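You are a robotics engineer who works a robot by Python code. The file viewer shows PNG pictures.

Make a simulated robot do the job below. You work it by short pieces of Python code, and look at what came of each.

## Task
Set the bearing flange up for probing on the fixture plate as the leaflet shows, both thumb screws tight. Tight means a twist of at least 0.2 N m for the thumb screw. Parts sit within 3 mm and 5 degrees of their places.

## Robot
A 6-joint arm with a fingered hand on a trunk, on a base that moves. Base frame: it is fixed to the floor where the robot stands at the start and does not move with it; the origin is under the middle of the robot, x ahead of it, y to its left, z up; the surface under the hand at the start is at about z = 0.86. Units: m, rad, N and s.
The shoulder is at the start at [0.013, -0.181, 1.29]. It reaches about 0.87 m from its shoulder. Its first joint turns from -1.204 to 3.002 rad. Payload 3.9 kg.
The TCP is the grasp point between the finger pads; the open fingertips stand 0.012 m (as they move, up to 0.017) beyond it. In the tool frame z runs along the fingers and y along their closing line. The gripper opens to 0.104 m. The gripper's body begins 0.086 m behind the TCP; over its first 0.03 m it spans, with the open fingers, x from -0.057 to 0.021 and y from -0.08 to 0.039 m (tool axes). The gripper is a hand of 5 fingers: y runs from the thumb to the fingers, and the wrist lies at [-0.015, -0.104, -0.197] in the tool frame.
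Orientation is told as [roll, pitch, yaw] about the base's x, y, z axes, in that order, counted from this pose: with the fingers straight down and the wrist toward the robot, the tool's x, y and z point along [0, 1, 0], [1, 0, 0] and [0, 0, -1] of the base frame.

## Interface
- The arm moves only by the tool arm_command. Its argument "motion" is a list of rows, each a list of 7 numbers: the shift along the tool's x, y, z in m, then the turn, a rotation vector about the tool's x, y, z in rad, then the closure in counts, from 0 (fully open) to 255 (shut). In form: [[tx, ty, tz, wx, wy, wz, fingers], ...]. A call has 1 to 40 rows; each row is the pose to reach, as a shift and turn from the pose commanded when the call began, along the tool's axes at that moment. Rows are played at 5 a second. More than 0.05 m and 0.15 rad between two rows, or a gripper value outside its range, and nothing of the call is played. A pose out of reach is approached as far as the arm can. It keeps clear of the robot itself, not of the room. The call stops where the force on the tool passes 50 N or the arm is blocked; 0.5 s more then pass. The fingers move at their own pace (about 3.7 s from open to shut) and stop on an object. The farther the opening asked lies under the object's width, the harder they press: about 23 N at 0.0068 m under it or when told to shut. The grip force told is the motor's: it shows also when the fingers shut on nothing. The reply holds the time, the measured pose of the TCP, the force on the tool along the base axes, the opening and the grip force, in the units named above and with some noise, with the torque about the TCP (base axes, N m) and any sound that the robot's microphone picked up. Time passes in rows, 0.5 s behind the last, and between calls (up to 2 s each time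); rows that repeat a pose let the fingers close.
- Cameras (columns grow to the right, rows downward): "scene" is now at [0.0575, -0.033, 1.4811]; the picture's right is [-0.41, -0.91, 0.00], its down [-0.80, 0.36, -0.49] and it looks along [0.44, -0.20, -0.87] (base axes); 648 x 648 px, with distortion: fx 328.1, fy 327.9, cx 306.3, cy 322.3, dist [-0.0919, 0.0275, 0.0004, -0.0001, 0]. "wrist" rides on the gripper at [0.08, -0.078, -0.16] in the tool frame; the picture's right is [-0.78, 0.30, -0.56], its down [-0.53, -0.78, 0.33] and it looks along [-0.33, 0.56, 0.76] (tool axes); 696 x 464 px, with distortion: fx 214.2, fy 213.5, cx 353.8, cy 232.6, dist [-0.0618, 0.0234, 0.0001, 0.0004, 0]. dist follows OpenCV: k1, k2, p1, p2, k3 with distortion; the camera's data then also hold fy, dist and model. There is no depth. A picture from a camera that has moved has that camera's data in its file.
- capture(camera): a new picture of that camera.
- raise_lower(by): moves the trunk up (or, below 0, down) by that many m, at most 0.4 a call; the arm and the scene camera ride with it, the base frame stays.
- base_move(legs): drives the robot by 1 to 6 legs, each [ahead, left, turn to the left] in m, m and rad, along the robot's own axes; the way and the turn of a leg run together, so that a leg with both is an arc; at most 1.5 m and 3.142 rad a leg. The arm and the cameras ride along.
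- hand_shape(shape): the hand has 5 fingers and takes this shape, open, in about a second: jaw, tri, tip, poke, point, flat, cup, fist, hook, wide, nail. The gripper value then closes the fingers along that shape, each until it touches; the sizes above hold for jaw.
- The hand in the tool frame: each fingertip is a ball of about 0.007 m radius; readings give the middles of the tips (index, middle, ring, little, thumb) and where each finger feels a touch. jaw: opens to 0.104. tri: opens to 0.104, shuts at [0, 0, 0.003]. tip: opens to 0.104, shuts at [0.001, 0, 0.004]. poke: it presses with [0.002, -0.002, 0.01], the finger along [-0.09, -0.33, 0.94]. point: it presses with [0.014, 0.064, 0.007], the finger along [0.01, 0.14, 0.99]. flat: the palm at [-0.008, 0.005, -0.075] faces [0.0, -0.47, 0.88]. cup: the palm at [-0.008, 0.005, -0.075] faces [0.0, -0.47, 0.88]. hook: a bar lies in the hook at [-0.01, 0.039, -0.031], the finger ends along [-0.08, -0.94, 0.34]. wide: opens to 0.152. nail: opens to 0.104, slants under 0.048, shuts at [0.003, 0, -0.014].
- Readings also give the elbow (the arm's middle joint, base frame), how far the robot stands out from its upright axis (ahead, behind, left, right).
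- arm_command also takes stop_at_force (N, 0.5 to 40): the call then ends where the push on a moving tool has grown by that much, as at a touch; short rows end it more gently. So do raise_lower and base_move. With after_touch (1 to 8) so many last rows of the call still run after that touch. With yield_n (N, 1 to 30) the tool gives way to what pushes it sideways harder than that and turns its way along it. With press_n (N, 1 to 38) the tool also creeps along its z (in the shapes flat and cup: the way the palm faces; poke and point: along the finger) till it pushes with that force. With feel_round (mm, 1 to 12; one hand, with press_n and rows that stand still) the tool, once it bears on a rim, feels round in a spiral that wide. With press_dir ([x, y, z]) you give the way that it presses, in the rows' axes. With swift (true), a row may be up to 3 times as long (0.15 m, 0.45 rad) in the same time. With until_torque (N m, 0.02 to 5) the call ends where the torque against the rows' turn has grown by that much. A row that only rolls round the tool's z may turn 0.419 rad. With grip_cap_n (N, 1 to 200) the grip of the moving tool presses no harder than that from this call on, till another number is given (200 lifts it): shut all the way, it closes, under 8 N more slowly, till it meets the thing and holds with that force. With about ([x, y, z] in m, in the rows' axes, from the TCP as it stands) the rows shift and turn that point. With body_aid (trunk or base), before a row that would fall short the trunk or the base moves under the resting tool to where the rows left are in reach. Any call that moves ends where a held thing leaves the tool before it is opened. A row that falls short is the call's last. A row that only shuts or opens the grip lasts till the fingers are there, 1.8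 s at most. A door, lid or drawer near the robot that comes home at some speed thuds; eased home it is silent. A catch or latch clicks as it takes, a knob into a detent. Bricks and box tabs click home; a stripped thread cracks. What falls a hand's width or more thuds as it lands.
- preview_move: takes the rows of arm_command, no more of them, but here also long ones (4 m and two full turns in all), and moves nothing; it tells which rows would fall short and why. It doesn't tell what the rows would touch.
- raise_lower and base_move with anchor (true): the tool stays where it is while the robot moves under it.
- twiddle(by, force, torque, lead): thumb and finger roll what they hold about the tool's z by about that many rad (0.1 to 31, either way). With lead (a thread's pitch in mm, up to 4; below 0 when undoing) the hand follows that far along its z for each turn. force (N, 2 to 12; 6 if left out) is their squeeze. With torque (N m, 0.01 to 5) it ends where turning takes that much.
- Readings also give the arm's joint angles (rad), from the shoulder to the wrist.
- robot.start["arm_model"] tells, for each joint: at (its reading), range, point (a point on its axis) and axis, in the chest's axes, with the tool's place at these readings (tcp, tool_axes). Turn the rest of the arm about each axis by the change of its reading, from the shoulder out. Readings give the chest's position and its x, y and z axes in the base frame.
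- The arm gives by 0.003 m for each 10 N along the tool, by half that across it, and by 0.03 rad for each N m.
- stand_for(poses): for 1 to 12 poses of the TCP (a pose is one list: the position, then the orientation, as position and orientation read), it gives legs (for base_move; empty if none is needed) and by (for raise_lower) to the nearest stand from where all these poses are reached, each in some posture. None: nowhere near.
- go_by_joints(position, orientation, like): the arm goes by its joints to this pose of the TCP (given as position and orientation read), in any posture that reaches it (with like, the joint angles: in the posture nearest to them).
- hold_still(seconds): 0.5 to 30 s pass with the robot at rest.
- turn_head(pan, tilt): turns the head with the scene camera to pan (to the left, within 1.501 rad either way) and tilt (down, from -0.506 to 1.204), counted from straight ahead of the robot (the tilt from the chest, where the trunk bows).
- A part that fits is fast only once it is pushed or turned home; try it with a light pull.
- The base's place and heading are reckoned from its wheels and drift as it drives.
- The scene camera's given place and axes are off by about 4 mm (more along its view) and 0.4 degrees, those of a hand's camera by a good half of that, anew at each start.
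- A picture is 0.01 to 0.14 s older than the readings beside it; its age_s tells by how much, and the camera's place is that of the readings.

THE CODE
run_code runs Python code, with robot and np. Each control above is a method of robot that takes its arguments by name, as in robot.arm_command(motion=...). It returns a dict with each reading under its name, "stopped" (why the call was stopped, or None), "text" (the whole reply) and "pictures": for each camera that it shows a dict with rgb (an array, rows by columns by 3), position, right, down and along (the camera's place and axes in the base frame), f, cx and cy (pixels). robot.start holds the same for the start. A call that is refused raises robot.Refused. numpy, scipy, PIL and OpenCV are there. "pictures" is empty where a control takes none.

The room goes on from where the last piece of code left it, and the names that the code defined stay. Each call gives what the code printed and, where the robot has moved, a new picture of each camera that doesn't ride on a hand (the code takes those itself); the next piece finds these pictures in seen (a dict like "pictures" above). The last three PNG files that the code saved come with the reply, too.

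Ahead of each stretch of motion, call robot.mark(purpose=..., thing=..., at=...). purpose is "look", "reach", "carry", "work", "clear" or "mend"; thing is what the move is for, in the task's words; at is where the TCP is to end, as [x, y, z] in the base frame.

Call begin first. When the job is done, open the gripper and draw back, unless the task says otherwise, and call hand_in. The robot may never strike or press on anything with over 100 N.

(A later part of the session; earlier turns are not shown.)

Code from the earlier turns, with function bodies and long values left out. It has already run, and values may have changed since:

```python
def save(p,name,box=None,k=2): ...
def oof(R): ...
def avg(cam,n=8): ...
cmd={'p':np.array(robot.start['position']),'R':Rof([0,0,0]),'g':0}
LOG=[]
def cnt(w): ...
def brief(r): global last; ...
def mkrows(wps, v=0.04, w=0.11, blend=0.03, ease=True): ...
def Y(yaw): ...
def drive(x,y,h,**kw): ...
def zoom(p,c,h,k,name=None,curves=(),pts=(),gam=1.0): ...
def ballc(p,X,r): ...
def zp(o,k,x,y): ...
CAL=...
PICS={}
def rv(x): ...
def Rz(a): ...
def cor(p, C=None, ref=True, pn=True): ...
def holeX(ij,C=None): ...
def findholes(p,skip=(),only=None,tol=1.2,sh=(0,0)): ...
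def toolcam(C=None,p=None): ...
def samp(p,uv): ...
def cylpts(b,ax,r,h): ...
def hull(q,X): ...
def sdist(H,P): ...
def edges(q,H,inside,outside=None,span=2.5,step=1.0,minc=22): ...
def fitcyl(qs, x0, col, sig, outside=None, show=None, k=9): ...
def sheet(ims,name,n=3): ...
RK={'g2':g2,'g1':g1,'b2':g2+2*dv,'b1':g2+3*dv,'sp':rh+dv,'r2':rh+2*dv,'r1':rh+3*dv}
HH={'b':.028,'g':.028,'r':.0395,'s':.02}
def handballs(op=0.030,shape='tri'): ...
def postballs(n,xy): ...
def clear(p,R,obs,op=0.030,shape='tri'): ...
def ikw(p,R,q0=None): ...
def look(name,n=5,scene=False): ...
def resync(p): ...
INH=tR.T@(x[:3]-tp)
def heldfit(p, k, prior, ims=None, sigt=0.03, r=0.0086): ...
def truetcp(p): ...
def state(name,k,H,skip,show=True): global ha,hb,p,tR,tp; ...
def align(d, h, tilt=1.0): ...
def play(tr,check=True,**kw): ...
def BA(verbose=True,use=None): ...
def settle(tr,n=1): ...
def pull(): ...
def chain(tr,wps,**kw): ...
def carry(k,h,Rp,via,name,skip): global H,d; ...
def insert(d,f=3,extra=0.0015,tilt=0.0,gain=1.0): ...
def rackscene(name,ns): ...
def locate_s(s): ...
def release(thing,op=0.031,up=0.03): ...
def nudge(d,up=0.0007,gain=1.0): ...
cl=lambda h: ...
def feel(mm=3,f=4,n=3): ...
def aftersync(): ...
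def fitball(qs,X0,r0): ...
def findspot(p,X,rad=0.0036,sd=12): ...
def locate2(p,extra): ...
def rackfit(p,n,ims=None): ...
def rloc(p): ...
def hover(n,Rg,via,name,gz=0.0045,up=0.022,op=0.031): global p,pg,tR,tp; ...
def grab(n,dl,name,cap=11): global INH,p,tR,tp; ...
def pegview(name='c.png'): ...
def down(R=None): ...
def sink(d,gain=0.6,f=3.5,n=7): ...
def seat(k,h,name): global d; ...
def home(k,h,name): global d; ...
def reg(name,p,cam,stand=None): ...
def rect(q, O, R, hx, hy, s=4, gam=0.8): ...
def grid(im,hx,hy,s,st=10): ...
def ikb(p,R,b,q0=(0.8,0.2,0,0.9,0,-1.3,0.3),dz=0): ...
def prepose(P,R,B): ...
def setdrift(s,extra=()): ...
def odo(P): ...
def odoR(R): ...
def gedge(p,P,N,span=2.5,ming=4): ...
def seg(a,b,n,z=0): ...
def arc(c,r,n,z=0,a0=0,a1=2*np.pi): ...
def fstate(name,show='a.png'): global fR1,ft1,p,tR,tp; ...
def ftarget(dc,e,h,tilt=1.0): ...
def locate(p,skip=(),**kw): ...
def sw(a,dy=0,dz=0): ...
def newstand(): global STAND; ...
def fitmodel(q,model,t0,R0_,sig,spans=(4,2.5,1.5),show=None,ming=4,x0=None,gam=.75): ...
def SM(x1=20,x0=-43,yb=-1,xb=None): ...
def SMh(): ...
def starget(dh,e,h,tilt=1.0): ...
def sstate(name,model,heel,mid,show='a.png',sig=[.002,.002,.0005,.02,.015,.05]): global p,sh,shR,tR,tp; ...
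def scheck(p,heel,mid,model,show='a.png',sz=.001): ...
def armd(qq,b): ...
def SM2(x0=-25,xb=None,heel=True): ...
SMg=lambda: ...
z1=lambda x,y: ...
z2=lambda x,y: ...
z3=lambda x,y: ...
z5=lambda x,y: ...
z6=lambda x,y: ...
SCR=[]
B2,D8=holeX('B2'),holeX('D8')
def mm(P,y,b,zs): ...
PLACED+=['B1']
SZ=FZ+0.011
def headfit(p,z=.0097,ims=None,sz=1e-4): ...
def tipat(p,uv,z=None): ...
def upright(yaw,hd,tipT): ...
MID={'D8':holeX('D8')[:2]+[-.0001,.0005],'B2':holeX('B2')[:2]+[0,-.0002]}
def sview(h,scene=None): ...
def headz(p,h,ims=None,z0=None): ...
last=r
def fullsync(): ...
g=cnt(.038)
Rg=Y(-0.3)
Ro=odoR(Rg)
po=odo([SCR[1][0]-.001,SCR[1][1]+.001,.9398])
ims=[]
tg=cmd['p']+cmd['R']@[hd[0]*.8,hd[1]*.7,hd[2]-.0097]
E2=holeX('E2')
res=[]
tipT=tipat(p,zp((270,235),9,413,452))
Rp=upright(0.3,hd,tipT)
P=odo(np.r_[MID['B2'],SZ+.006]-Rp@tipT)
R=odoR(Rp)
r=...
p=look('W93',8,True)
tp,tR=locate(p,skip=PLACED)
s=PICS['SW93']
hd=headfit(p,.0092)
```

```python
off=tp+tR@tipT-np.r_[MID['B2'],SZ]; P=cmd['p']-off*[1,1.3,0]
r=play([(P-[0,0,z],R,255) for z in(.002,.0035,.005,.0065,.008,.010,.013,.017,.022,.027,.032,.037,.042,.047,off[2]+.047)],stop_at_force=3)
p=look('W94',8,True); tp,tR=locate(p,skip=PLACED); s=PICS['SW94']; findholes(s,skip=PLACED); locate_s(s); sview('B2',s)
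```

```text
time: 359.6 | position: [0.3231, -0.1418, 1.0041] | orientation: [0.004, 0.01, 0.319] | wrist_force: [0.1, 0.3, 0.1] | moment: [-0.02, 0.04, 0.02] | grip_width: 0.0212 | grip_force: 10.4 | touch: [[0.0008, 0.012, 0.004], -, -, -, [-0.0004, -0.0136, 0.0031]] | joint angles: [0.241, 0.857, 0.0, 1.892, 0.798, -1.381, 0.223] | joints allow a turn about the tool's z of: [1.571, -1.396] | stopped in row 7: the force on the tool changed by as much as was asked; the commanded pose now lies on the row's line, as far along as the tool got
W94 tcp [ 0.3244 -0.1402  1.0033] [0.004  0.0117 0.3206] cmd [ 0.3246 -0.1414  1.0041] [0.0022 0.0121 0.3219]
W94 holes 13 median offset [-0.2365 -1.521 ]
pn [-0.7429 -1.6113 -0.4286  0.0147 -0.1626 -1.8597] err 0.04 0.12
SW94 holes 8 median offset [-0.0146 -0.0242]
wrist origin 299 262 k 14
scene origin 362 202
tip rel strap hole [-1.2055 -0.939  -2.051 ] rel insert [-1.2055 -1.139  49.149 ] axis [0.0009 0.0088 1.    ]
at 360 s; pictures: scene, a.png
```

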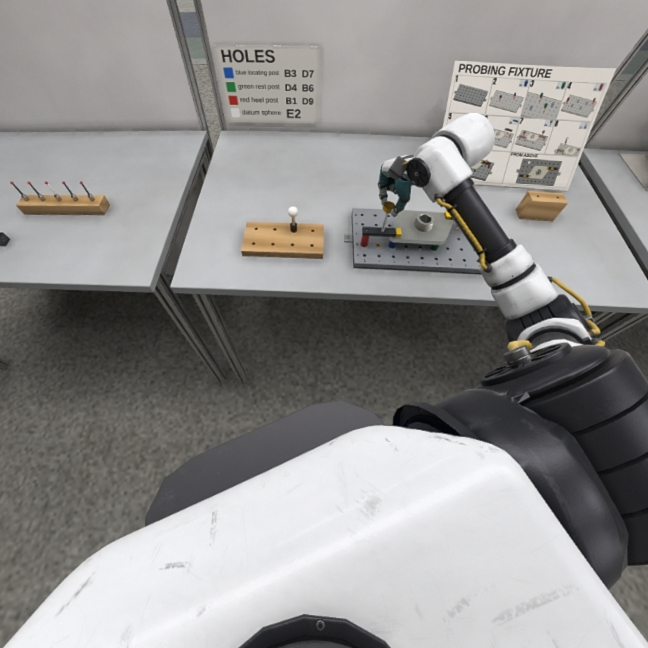

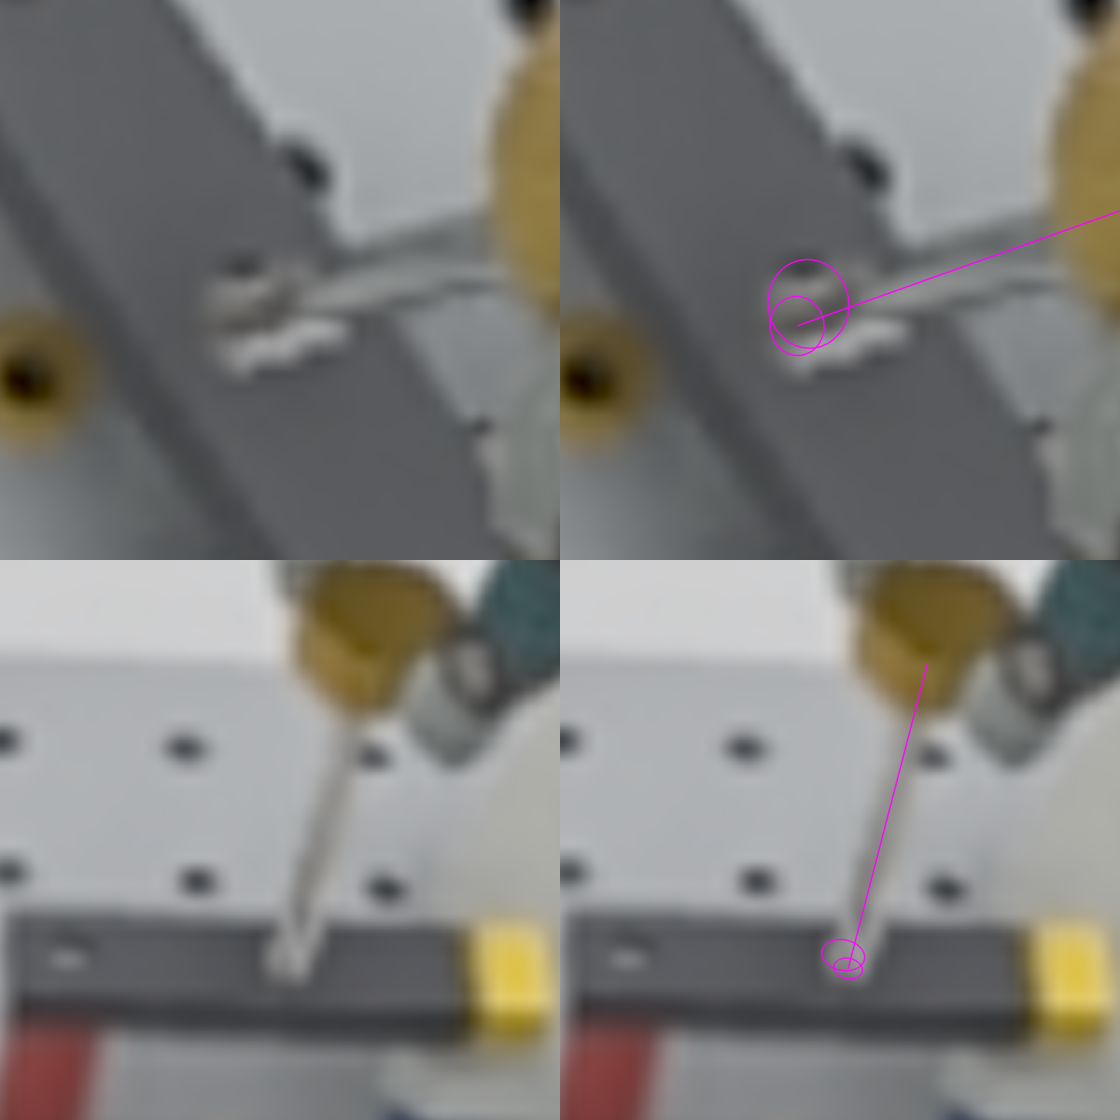

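```python
P=cmd['p']+[.0007,.0012,.0008]; r=play([(P,R,255)])
p=look('W95',8,True); tp,tR=locate(p,skip=PLACED); s=PICS['SW95']; findholes(s,skip=PLACED); locate_s(s); hd=headfit(p,.0092); sview('B2',s)
```

```text
time: 360.1 | position: [0.3253, -0.1407, 1.0035] | orientation: [0.004, 0.012, 0.319] | wrist_force: [0.1, -0.4, -0.5] | moment: [-0.02, 0.0, 0.0] | grip_width: 0.0212 | grip_force: 9.8 | touch: [[0.0003, 0.0124, 0.0036], -, -, -, [0.0005, -0.0139, 0.0037]] | joint angles: [0.25, 0.848, 0.0, 1.888, 0.792, -1.388, 0.218] | joints allow a turn about the tool's z of: [1.571, -1.396]
W95 tcp [ 0.3249 -0.1412  1.003 ] [0.0039 0.0115 0.3194] cmd [ 0.3253 -0.1402  1.0049] [0.0022 0.0121 0.3219]
W95 holes 13 median offset [-0.0065 -0.048 ]
pn [-0.1191  0.3265 -0.0104 -0.7184 -0.5308 -0.7182] err 0.06 0.12
SW95 holes 9 median offset [ 0.0016 -0.069 ]
head bottom in tool [ 0.7258 -0.2371  9.1999] [0.0125 0.0118] [72]
wrist origin 299 262 k 14
scene origin 361 202
tip rel strap hole [ 0.166  -0.0888 -1.8457] rel insert [ 0.166  -0.2888 49.3543] axis [0.0013 0.0088 1.    ]
at 360 s; pictures: scene, a.png
```

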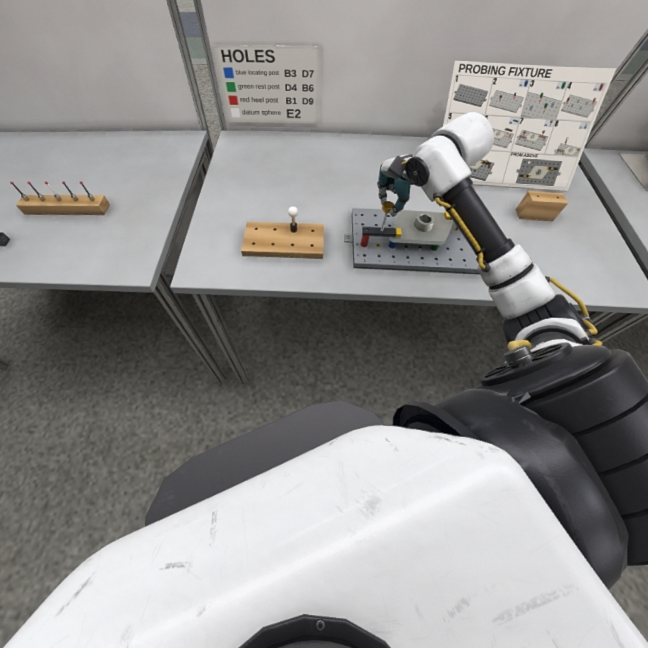

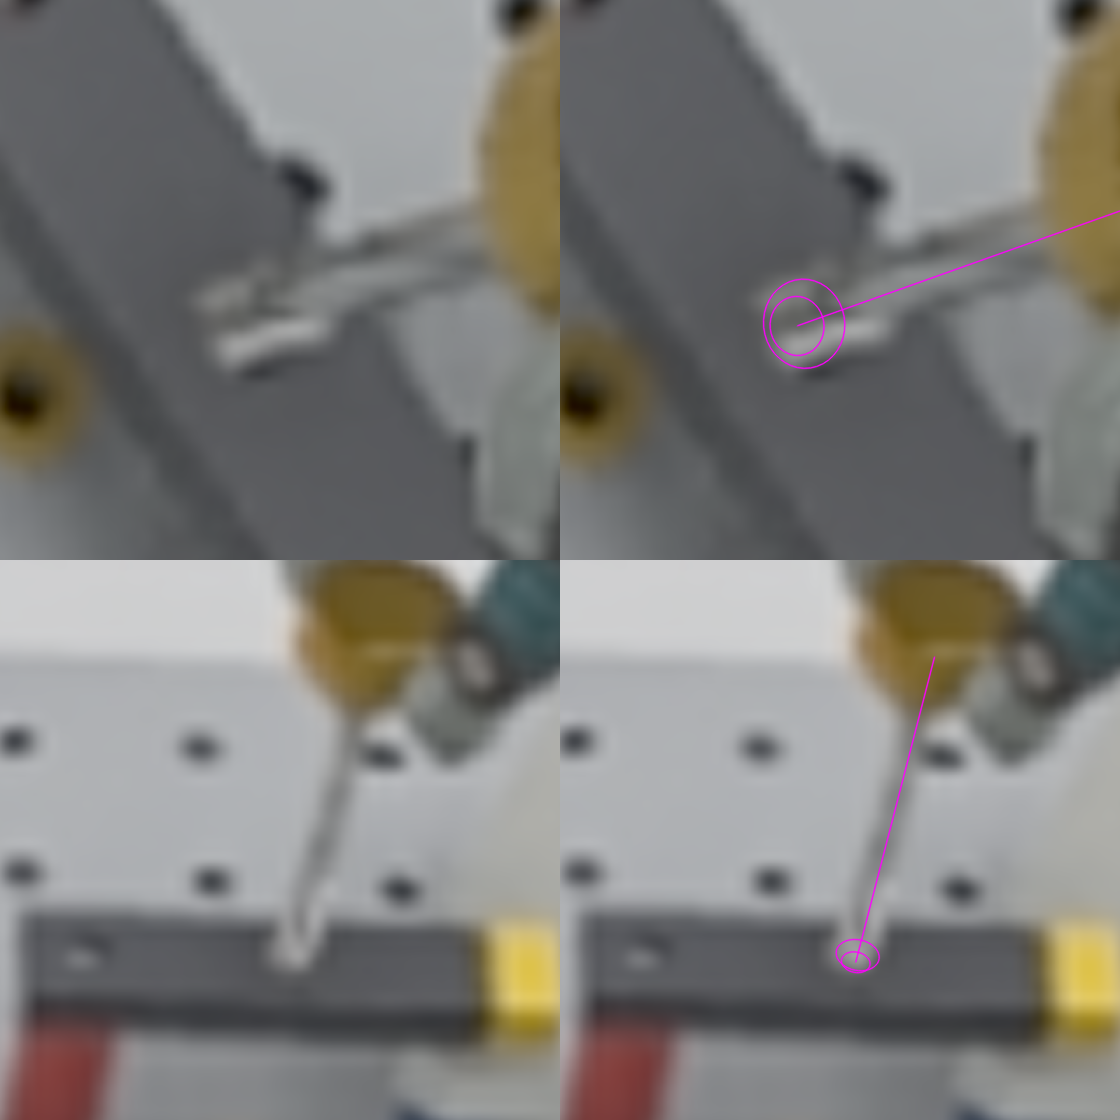

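```python
P=cmd['p']+[.0008,-.0001,0]
r=play([(P-[0,0,z],R,255) for z in(0.0003,.0018,.0035,.0055,.008,.012,.017,.022,.027,.032,.037,.042,.0465)],stop_at_force=3)
p=look('W96',8,True); tp,tR=locate(p,skip=PLACED); s=PICS['SW96']; findholes(s,skip=PLACED); locate_s(s); hd=headfit(p,.0092); sview('B2',s)
```

```text
time: 363.2 | position: [0.3255, -0.1402, 0.9567] | orientation: [0.004, 0.01, 0.319] | wrist_force: [0.1, 0.0, -0.6] | moment: [-0.01, -0.04, 0.01] | grip_width: 0.0208 | grip_force: 10.2 | touch: [[0.0011, 0.0122, 0.004], -, -, -, [-0.0006, -0.014, 0.0024]] | joint angles: [0.199, 0.773, 0.0, 1.826, 0.723, -1.307, 0.161] | joints allow a turn about the tool's z of: [1.92, -1.396]
W96 tcp [ 0.3243 -0.1404  0.9556] [0.0029 0.0123 0.3187] cmd [ 0.3261 -0.1403  0.9584] [0.0022 0.0121 0.3219]
W96 holes 11 median offset [-0.5762  0.8075]
pn [ 0.9029 -0.1437  0.5682  1.1192 -0.4897 -0.4077] err 0.05 0.09
SW96 holes 3 median offset [0.0392 0.0413]
head bottom in tool [ 0.1914 -0.1881  9.2005] [0.0124 0.0117] [66]
wrist origin 299 262 k 14
scene origin 357 215
tip rel strap hole [  0.5662   0.6275 -48.7462] rel insert [0.5662 0.4275 2.4538] axis [0.0049 0.0006 1.    ]
at 363 s; pictures: scene, a.png
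```

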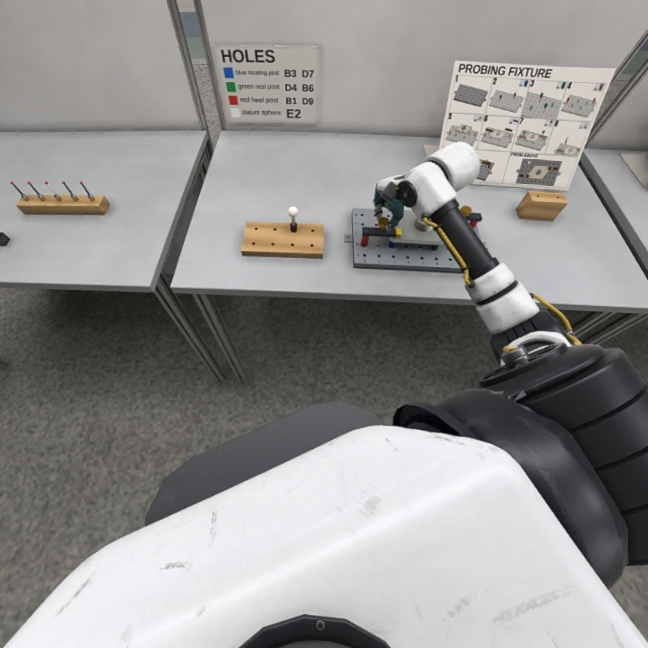

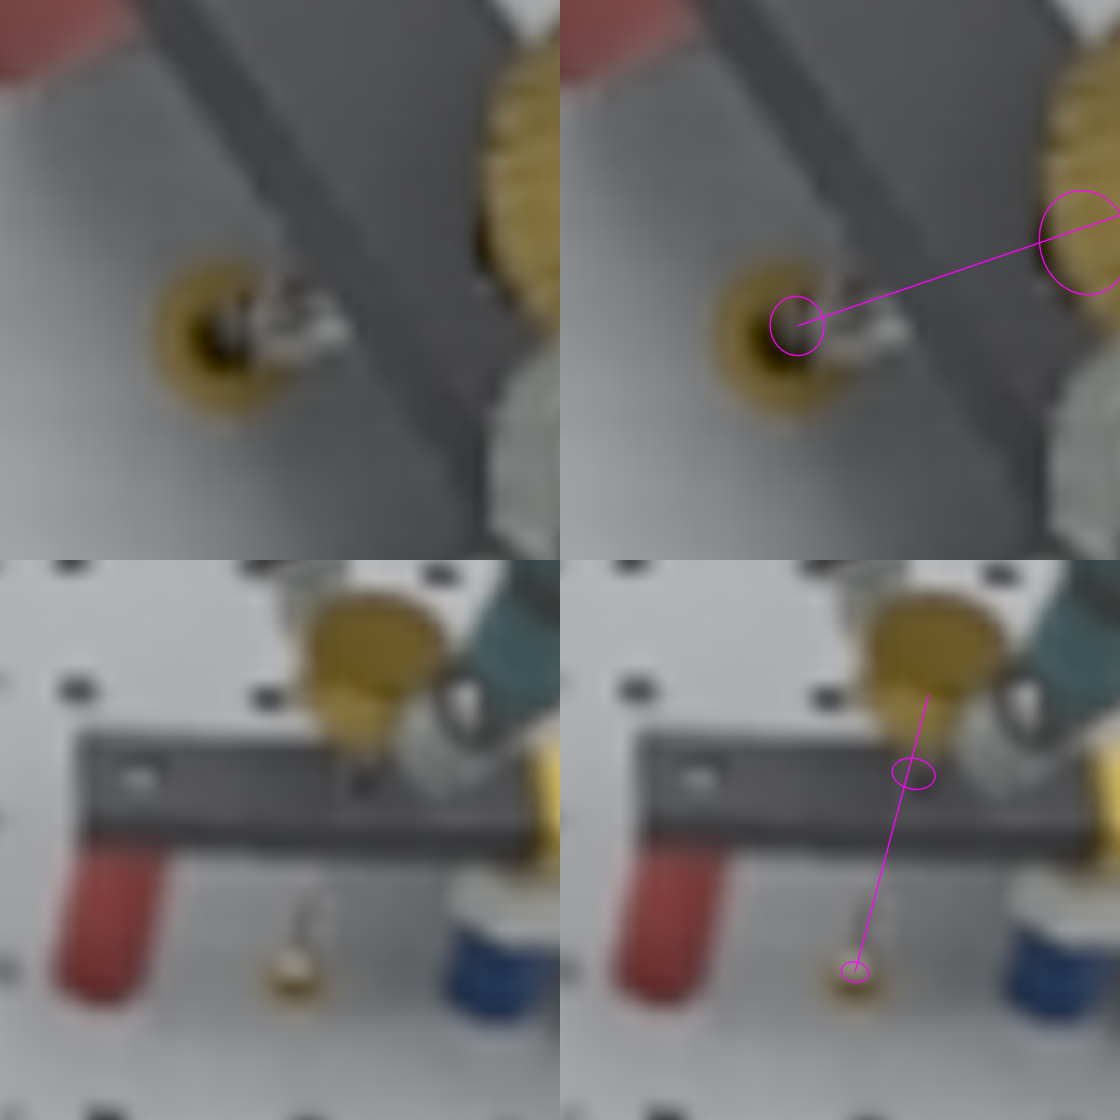

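```python
import inspect
print(cmd); print(tp+tR@tipT-holeX('B2'))
print(last['text'])
```

```text
{'p': array([ 0.3261, -0.1403,  0.9584]), 'R': array([[-0.3164,  0.9486, -0.0121],
       [ 0.9486,  0.3164, -0.0017],
       [ 0.0022, -0.0121, -0.9999]]), 'g': 255}
[0.0006 0.0004 0.0025]
time: 363.2
position: [0.3255, -0.1402, 0.9567]
orientation: [0.004, 0.01, 0.319]
wrist_force: [0.1, 0.0, -0.6]
moment: [-0.01, -0.04, 0.01]
grip_width: 0.0208
grip_force: 10.2
shape: tip
fingertips: [[0.0011, 0.0153, 0.0034], [-0.0073, -0.0026, -0.0587], [-0.0246, -0.005, -0.0658], [-0.0366, -0.0051, -0.0703], [-0.0009, -0.0192, 0.0027]]
touch: [[0.0011, 0.0122, 0.004], -, -, -, [-0.0006, -0.014, 0.0024]]
joint angles: [0.199, 0.773, 0.0, 1.826, 0.723, -1.307, 0.161]
elbow: [-0.0631, -0.2414, 1.0614]
joints allow a turn about the tool's z of: [1.92, -1.396]
trunk travel left (down, up): [-0.392, 0.065]
robot x, y, heading: [-0.2617, 0.1251, 0.295]
stands out: [0.532, 0.297, 0.286, 0.489]
chest position: [-0.2891, 0.1125, 1.2898]
chest axes: [[0.9566, 0.2912, -0.0129], [-0.2912, 0.9567, 0.0037], [0.0134, 0.0002, 0.9999]]
head pan, tilt: [-0.426, 1.049]
at 363 s; pictures: none, as the robot has not moved
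```

```python
off=tp+tR@tipT-holeX('B2')
r=sink(off,gain=1,f=3,n=10)
p=look('W97'); tp,tR=locate(p,skip=PLACED); print(tp,oof(tR)); ims=[]; headz(p,'B2',ims); sheet(ims,'a.png',2)
print(tp+tR@tipT-holeX('B2'))
```

```text
time: 365.4 | position: [0.3249, -0.141, 0.9481] | orientation: [0.002, 0.008, 0.319] | wrist_force: [0.6, -1.0, 2.9] | mean force: [0.34, -0.25, -0.04] | moment: [-0.01, -0.04, -0.03] | grip_width: 0.0205 | grip_force: 9.8 | touch: [[0.0011, 0.0119, 0.0049], -, -, -, [0.0014, -0.0134, 0.0034]] | joint angles: [0.188, 0.759, 0.0, 1.815, 0.71, -1.288, 0.15] | joints allow a turn about the tool's z of: [1.92, -1.396]
W97 tcp [ 0.3246 -0.1403  0.9469] [0.0017 0.0097 0.3188] cmd [ 0.3255 -0.1407  0.9481] [0.0022 0.0121 0.3219]
W97 holes 13 median offset [-0.1831 -0.1062]
pn [-0.1631 -0.1367  0.5516  0.6464 -0.4152  0.3228] err 0.06 0.13
[ 0.3224 -0.1482  0.9475] [0.0022 0.0091 0.2972]
head bottom over strap top 10.07 mm [65] axis in tool [-0.3146 -0.5229  7.5799]
[-0.      0.0004 -0.0063]
at 365 s; pictures: scene, a.png
```

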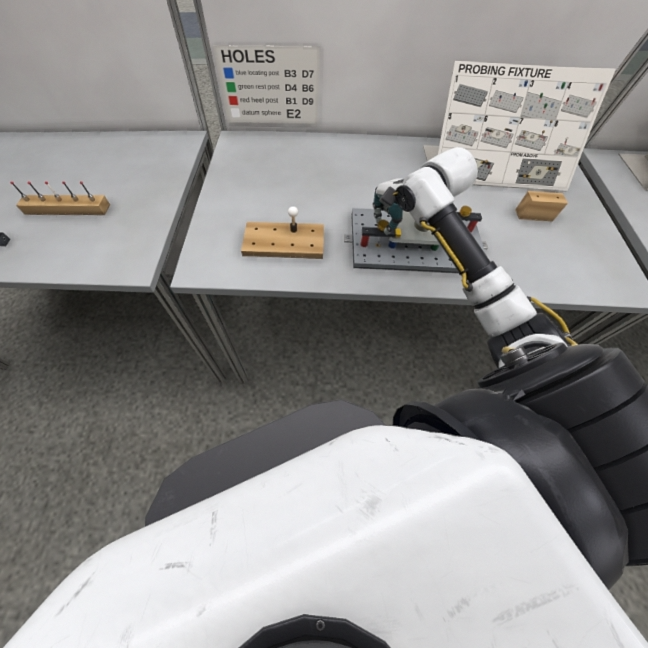

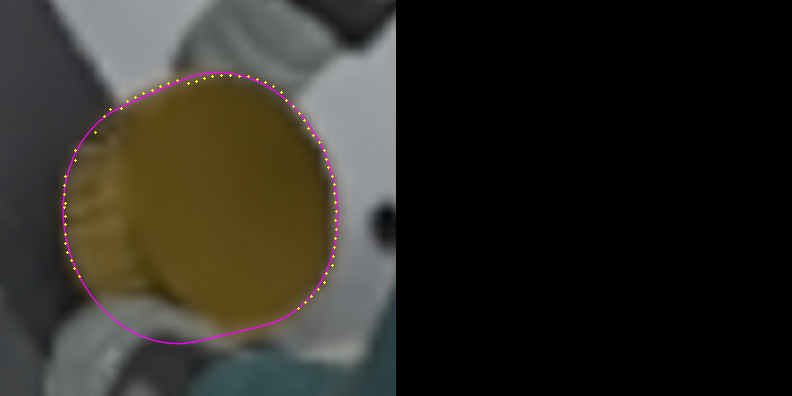

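```python
robot.mark(purpose='work',thing='thumb screw',at=list(odo([*holeX('B2')[:2],SZ+0.015])))
r=robot.twiddle(by=23,force=6,torque=0.12,lead=0.9); brief(r)
p=look('W98'); tp,tR=locate(p,skip=PLACED); ims=[]; headz(p,'B2',ims); sheet(ims,'a.png',2)
```

```text
time: 424.7 | position: [0.3248, -0.1396, 0.9436] | orientation: [0.004, 0.01, 0.319] | wrist_force: [-0.4, -0.3, -0.7] | moment: [0.02, 0.01, 0.01] | grip_width: 0.0294 | grip_force: 0.1 | joint angles: [0.183, 0.752, 0.0, 1.81, 0.703, -1.281, 0.145] | fingers rolled: 22.916 | strokes: 30
W98 tcp [ 0.3245 -0.1397  0.9427] [0.0019 0.0108 0.3196] cmd [ 0.3255 -0.1407  0.9481] [0.0022 0.0121 0.3219]
W98 holes 8 median offset [ 0.5262 -0.5522]
pn [-0.675  -0.489  -0.3747  1.7156 -0.9583 -1.1908] err 0.04 0.11
head bottom over strap top 5.15 mm [88] axis in tool [-1.1507 -0.1555  7.3634]
at 425 s; pictures: scene, a.png
```

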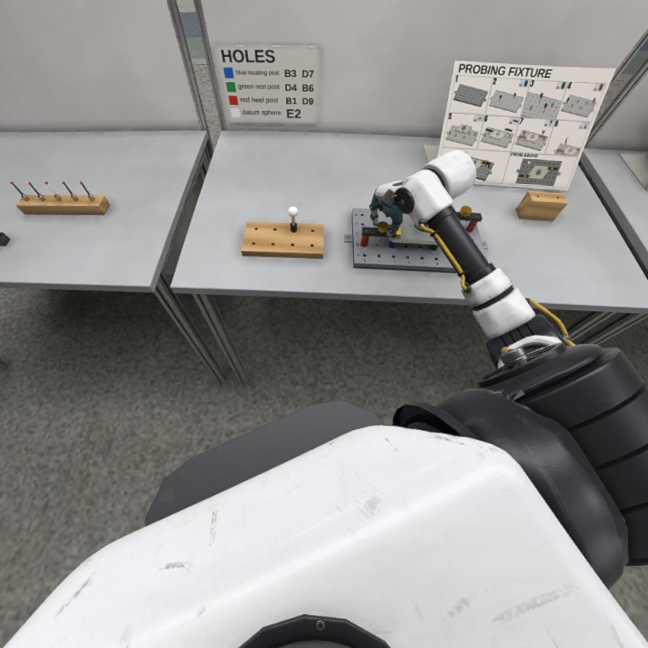

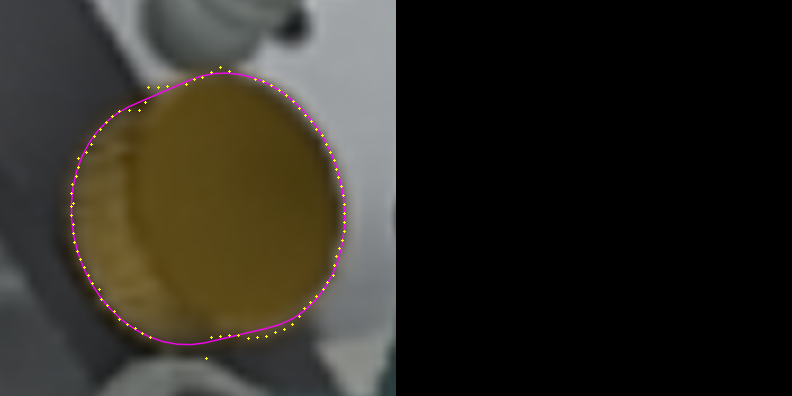

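```python
r=robot.twiddle(by=4,force=6,torque=0.06,lead=0.5); brief(r); print(r['stopped'])
p=look('W99'); tp,tR=locate(p,skip=PLACED); ims=[]; headz(p,'B2',ims); sheet(ims,'a.png',2)
```

```text
time: 429.8 | position: [0.3249, -0.1398, 0.9436] | orientation: [0.004, 0.01, 0.319] | wrist_force: [-0.1, -0.1, 0.8] | mean force: [-0.29, 0.24, 0.16] | moment: [-0.02, 0.01, -0.01] | grip_width: 0.0291 | grip_force: 0.1 | joint angles: [0.183, 0.752, 0.0, 1.808, 0.703, -1.281, 0.145] | fingers rolled: 0.628 | strokes: 1 | stopped: the twist at the wrist rose to the torque asked for
the twist at the wrist rose to the torque asked for
W99 tcp [ 0.3246 -0.1398  0.9426] [0.0019 0.0108 0.3197] cmd [ 0.3255 -0.1407  0.9481] [0.0022 0.0121 0.3219]
W99 holes 10 median offset [ 0.4083 -0.5619]
pn [-0.4537 -0.4935 -0.195   1.7154  0.1408 -1.082 ] err 0.04 0.09
head bottom over strap top 5.50 mm [84] axis in tool [-1.0075 -0.2809  6.9913]
at 430 s; pictures: scene, a.png
```

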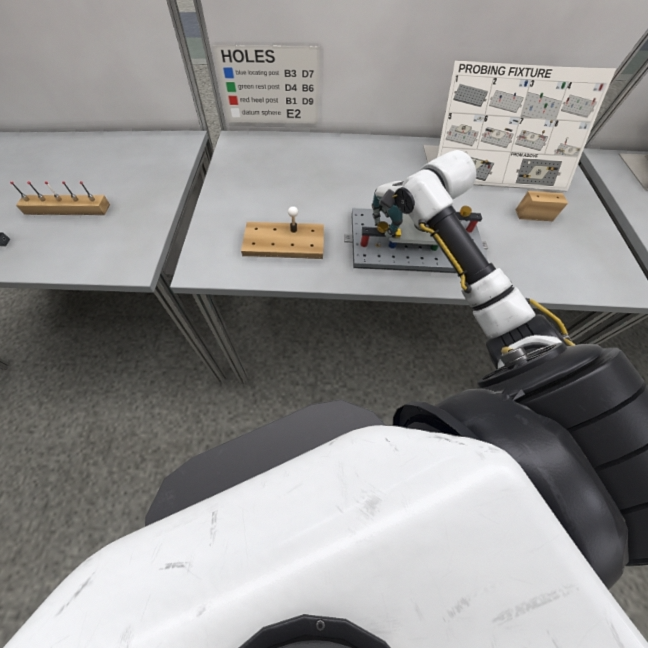

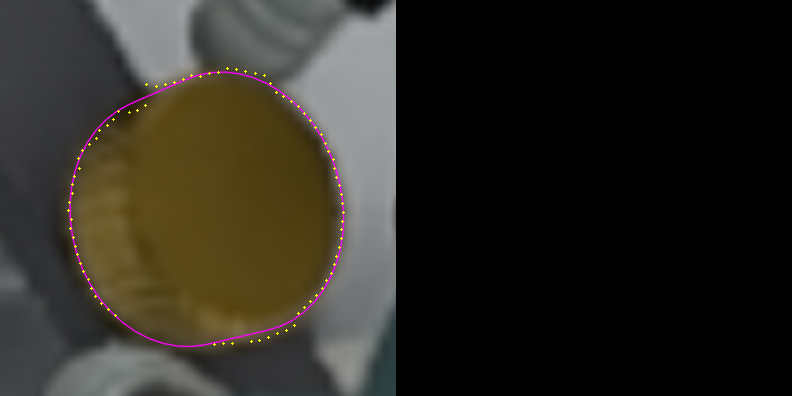

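```python
print(last['fingertips'])
fullsync(); print(cmd['p'],oof(cmd['R']),cmd['g'])
P=odo([*holeX('B2')[:2],SZ+0.0150]); print(P)
R0=cmd['R'].copy()
r=play([(P,R0,cnt(.030)),(P,R0,255),(P,R0,255),(P,R0,255)],grip_cap_n=25)
print(last['fingertips'])
```

```text
[[0.0005, 0.0217, 0.0051], [-0.0087, -0.0037, -0.0517], [-0.0243, -0.0069, -0.0576], [-0.0352, -0.0086, -0.0637], [0.0003, -0.0225, 0.0033]]
[ 0.3245 -0.1399  0.943 ] [0.0038 0.0102 0.3188] 183.64903846153845
[ 0.3241 -0.1408  0.9448]
time: 431.6 | position: [0.3235, -0.1403, 0.9445] | orientation: [0.004, 0.01, 0.319] | wrist_force: [1.0, 1.0, -0.5] | mean force: [1.49, 0.71, -0.28] | moment: [0.0, -0.02, -0.01] | grip_width: 0.0195 | grip_force: 22.7 | touch: [[0.0001, 0.013, 0.0046], -, -, -, [0.0006, -0.013, 0.0018]] | joint angles: [0.18, 0.761, 0.0, 1.812, 0.71, -1.279, 0.15] | joints allow a turn about the tool's z of: [1.92, -1.571]
R resynced
[[0.0005, 0.0167, 0.0038], [-0.0078, -0.0033, -0.0557], [-0.025, -0.0061, -0.0647], [-0.0368, -0.0069, -0.0693], [0.0002, -0.0168, 0.0032]]
at 432 s; pictures: scene
```

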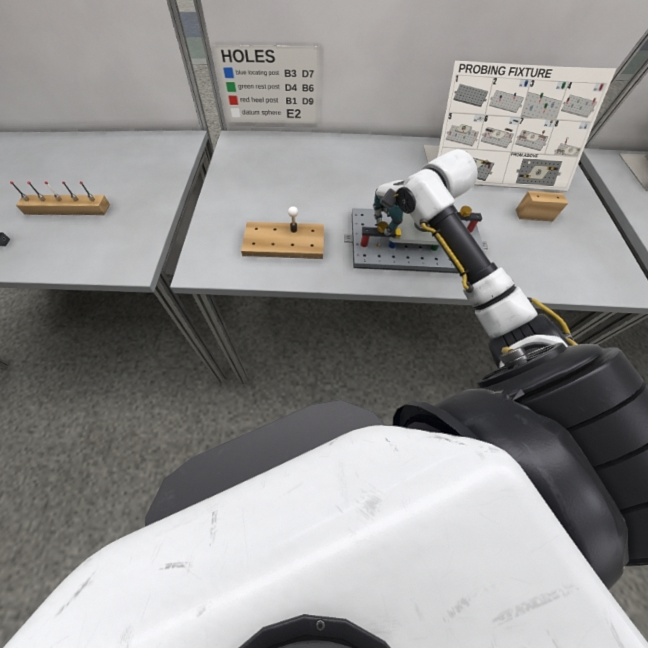

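```python
Rs_=R0.copy()
R0=np.array([[0,1,0],[1,0,0],[0,0,-1.]])
cmd['R']=Rs_.copy(); print(oof(cmd['R']),last['orientation'])
r=play([(P,Rs_@Rz(0.035*(i+1)),255) for i in range(22)],until_torque=0.29)
print(last['fingertips'])
```

```text
[0.0038 0.0102 0.3188] [0.004, 0.01, 0.319]
time: 438.9 | position: [0.324, -0.1403, 0.9438] | orientation: [-0.007, 0.014, -0.438] | wrist_force: [0.5, -1.6, -0.2] | moment: [0.04, -0.06, 0.28] | grip_width: 0.0178 | grip_force: 23.0 | touch: [[-0.0001, 0.0138, 0.0041], -, -, -, [-0.0008, -0.0131, 0.002]] | joint angles: [0.295, 0.435, 0.0, 1.772, 0.012, -1.576, 0.716] | joints allow a turn about the tool's z of: [1.222, -2.269]
[[-0.0003, 0.0167, 0.0037], [-0.0079, -0.003, -0.0578], [-0.0245, -0.0039, -0.0661], [-0.0374, -0.0067, -0.0705], [-0.002, -0.0182, 0.003]]
at 439 s; pictures: scene
```

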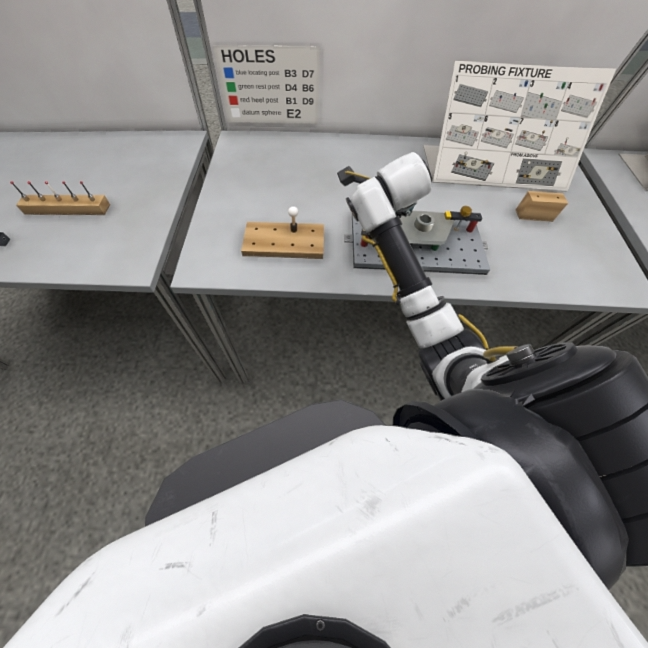

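```python
p=look('W100',scene=True); tp,tR=locate(p,skip=PLACED); ims=[]; headz(p,'B2',ims)
save(p['rgb'],'b.png') if True else None
prev=None
for L in LOG:
    sh=L.get('shape')
    if sh!=prev: print(L['time'],sh); prev=sh
print(RK,HH,INH,PLACED)
```

```text
W100 tcp [ 0.3252 -0.1402  0.9433] [-0.0072  0.0143 -0.4388] cmd [ 0.3241 -0.1408  0.9448] [-0.0044  0.01   -0.4512]
W100 holes 11 median offset [-0.2693 -0.3728]
pn [-0.4708 -0.4668  0.3996  1.0899  0.1112 -0.3582] err 0.05 0.13
head bottom over strap top 5.08 mm [54] axis in tool [-0.5284 -0.4898  8.6727]
4.0 tri
212.6 tip
{'g2': array([0.3454, 0.0128]), 'g1': array([0.355 , 0.0598]), 'b2': array([0.3644, 0.1068]), 'b1': array([0.3737, 0.1535]), 'sp': array([0.4038, 0.0496]), 'r2': array([0.4132, 0.0967]), 'r1': array([0.4222, 0.1435]), 'rh': array([0.3942, 0.0028])} {'b': 0.028, 'g': 0.028, 'r': 0.04, 's': 0.02} [ 0.     -0.0006  0.0339] ['B3', 'D7', 'D4', 'B6', 'B1', 'D9', 'B4', 'B5', 'C3', 'C4', 'C5', 'C6', 'C7', 'D5', 'D6', 'B1']
at 439 s; pictures: b.png
```

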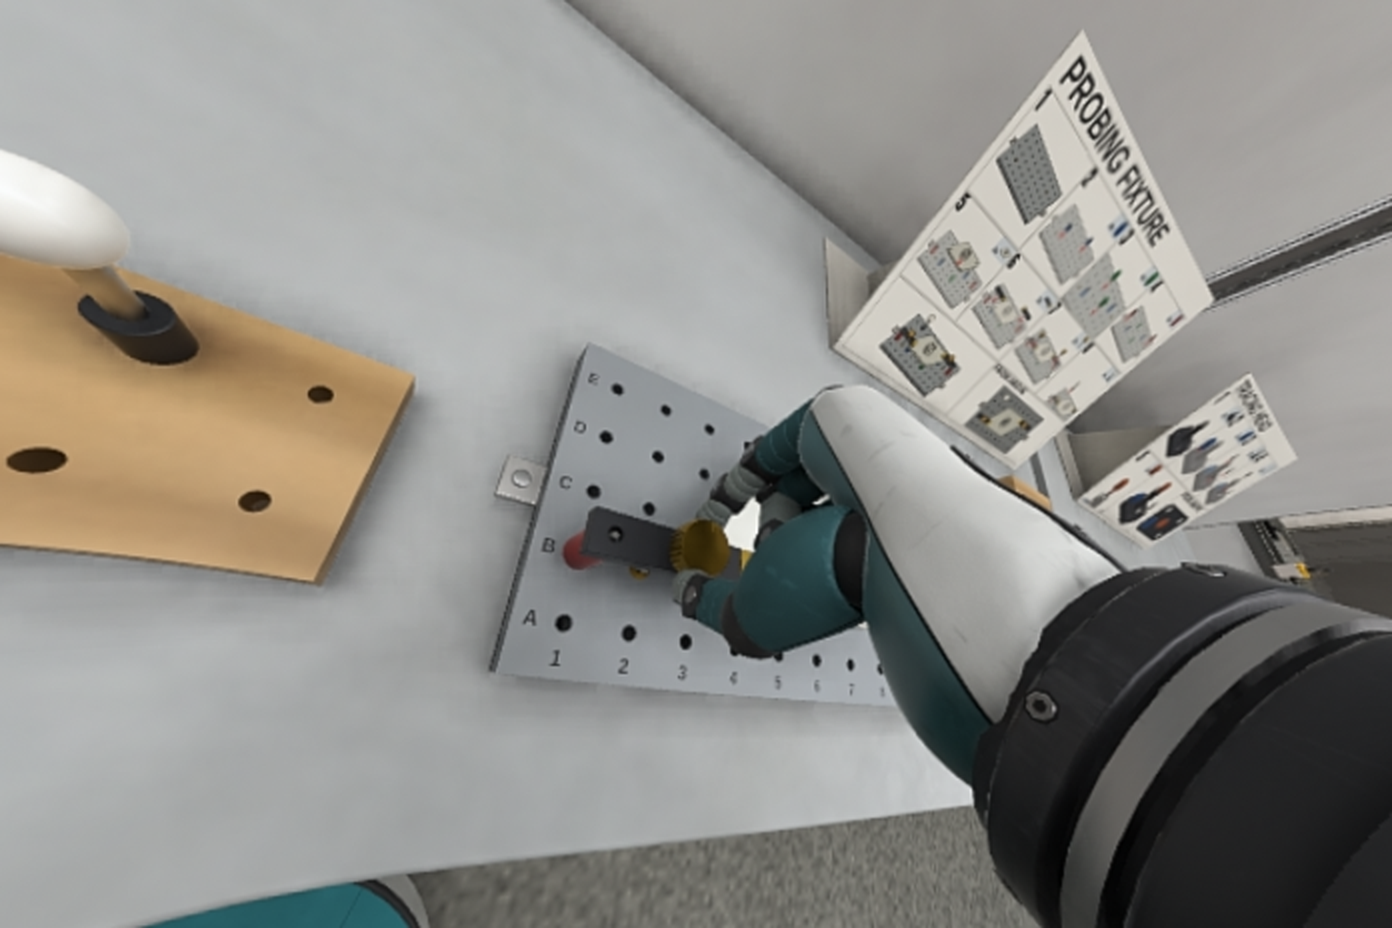

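```python
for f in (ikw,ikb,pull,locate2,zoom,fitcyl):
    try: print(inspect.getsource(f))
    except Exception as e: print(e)
print([ (j['range']) for j in robot.start['arm_model']['joints']] if 'joints' in robot.start['arm_model'] else robot.start['arm_model'])
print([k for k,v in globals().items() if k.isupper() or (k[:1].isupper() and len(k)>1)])
n=0
for L in LOG:
    if L.get('shape')=='tri' and n<14: print(L['time'],L['grip_width'],L['fingertips']); n+=1
print(CAL['plate'],holeX('E2'))
```

```text
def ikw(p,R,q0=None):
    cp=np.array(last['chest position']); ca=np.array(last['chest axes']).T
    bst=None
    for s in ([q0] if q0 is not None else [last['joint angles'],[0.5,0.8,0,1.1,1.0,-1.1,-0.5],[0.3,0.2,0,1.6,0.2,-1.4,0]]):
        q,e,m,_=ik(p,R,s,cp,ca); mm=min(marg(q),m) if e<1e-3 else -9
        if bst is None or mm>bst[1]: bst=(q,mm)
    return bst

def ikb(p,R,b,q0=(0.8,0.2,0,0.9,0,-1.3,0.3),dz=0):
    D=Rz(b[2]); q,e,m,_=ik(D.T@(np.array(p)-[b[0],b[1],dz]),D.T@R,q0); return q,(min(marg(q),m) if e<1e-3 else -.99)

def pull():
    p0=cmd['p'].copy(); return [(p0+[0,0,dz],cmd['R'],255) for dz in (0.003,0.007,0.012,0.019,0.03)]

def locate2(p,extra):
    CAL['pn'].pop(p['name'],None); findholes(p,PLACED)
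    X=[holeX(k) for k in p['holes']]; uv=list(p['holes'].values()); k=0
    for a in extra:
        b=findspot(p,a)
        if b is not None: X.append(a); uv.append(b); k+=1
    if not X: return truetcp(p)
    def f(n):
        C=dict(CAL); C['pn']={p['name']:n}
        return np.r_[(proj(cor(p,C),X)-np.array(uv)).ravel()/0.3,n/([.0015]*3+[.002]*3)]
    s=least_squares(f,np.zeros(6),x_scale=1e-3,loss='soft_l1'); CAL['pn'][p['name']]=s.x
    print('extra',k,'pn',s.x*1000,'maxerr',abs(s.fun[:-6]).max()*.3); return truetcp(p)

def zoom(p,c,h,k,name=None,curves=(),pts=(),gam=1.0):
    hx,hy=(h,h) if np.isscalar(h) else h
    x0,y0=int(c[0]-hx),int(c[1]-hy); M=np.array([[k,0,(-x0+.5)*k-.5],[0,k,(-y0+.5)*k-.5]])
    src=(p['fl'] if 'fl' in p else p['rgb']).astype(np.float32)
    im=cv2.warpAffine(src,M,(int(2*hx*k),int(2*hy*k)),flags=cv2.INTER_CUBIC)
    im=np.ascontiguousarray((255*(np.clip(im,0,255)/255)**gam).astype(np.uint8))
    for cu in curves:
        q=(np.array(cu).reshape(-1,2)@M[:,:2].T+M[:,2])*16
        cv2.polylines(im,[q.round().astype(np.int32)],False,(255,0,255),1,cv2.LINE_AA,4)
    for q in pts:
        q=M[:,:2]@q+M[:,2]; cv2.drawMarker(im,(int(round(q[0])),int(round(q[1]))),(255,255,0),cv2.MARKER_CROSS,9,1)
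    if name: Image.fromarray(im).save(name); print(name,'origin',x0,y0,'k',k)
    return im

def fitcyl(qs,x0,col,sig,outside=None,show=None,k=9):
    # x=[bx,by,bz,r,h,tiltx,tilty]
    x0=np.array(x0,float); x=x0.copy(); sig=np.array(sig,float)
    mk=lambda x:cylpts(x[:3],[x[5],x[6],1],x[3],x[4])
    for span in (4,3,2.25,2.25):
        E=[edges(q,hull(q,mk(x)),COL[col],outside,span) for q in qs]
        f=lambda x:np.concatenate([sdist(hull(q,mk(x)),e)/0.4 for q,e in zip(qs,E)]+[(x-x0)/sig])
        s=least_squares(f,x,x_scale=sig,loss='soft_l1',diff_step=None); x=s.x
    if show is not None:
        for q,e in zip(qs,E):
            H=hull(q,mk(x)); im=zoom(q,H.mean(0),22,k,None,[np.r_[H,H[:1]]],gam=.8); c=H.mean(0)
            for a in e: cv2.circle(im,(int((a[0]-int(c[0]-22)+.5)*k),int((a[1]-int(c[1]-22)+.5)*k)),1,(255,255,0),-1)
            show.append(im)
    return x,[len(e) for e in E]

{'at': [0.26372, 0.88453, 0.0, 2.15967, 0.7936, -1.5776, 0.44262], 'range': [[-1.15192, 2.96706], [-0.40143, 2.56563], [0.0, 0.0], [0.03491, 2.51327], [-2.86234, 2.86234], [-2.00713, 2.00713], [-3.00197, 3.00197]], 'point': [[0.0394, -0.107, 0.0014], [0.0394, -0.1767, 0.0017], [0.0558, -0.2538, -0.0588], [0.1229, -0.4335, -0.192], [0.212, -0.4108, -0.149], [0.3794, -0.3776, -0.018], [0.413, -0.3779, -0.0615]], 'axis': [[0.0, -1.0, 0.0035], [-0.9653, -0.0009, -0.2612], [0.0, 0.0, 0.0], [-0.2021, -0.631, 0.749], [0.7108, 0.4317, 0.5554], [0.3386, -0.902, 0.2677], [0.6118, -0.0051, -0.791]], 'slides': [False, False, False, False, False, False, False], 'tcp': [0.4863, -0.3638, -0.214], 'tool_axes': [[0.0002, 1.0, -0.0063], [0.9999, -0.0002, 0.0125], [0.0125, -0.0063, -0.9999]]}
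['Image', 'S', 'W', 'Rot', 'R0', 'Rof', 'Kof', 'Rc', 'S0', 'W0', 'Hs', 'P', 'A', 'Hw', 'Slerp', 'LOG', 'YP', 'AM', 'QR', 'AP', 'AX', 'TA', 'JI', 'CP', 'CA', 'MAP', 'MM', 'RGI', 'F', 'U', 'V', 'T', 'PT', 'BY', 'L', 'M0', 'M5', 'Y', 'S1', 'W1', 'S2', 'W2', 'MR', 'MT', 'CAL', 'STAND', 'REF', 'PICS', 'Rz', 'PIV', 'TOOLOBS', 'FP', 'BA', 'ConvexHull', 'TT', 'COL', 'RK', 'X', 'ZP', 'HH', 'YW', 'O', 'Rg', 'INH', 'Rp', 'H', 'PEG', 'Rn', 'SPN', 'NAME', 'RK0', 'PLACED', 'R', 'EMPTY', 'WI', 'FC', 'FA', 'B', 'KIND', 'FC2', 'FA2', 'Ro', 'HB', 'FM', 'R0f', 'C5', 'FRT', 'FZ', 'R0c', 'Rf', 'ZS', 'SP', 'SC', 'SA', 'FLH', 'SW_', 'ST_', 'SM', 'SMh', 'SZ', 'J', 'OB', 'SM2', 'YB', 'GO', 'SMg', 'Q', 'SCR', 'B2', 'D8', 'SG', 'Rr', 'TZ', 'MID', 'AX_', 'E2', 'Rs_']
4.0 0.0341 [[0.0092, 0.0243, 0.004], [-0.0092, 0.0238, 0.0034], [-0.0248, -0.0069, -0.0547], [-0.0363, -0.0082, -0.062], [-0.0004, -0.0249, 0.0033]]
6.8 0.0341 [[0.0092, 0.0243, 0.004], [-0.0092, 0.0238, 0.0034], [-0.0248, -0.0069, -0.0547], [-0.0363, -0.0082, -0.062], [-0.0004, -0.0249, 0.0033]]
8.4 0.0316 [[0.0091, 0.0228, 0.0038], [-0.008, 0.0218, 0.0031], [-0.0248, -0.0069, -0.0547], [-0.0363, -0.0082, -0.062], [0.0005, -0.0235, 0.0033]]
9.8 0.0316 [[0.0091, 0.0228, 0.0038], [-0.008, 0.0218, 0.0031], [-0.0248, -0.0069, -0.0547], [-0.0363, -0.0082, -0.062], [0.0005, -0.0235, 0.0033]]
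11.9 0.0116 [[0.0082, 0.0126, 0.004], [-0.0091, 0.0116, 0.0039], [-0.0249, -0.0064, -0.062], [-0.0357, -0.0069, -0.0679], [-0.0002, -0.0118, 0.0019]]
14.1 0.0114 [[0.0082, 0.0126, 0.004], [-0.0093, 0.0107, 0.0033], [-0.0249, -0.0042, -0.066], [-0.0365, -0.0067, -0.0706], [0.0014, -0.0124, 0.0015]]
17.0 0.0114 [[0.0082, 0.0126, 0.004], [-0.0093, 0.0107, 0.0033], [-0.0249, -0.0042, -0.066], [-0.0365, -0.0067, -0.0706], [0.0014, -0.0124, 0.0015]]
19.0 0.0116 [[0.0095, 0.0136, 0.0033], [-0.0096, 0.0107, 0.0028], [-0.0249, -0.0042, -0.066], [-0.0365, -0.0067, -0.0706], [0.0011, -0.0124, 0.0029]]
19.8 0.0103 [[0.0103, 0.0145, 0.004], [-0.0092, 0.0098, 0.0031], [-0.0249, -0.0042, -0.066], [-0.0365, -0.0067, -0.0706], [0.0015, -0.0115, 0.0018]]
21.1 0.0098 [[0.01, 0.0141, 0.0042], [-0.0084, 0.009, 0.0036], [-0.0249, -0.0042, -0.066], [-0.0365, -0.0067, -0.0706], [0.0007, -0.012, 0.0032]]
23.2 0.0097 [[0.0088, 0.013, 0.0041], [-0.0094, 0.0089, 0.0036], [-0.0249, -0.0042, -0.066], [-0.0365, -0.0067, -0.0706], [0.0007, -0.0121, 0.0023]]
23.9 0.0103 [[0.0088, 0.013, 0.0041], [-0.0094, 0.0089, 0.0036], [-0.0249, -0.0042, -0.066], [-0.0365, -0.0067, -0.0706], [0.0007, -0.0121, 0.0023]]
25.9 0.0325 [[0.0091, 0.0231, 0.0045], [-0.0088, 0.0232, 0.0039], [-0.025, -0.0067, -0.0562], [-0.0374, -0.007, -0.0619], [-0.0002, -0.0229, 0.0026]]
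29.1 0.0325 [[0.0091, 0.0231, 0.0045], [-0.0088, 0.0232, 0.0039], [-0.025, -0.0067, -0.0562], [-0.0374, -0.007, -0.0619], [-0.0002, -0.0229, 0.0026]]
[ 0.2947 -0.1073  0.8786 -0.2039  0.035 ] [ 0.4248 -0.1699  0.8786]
at 439 s; pictures: none, as the robot has not moved
```

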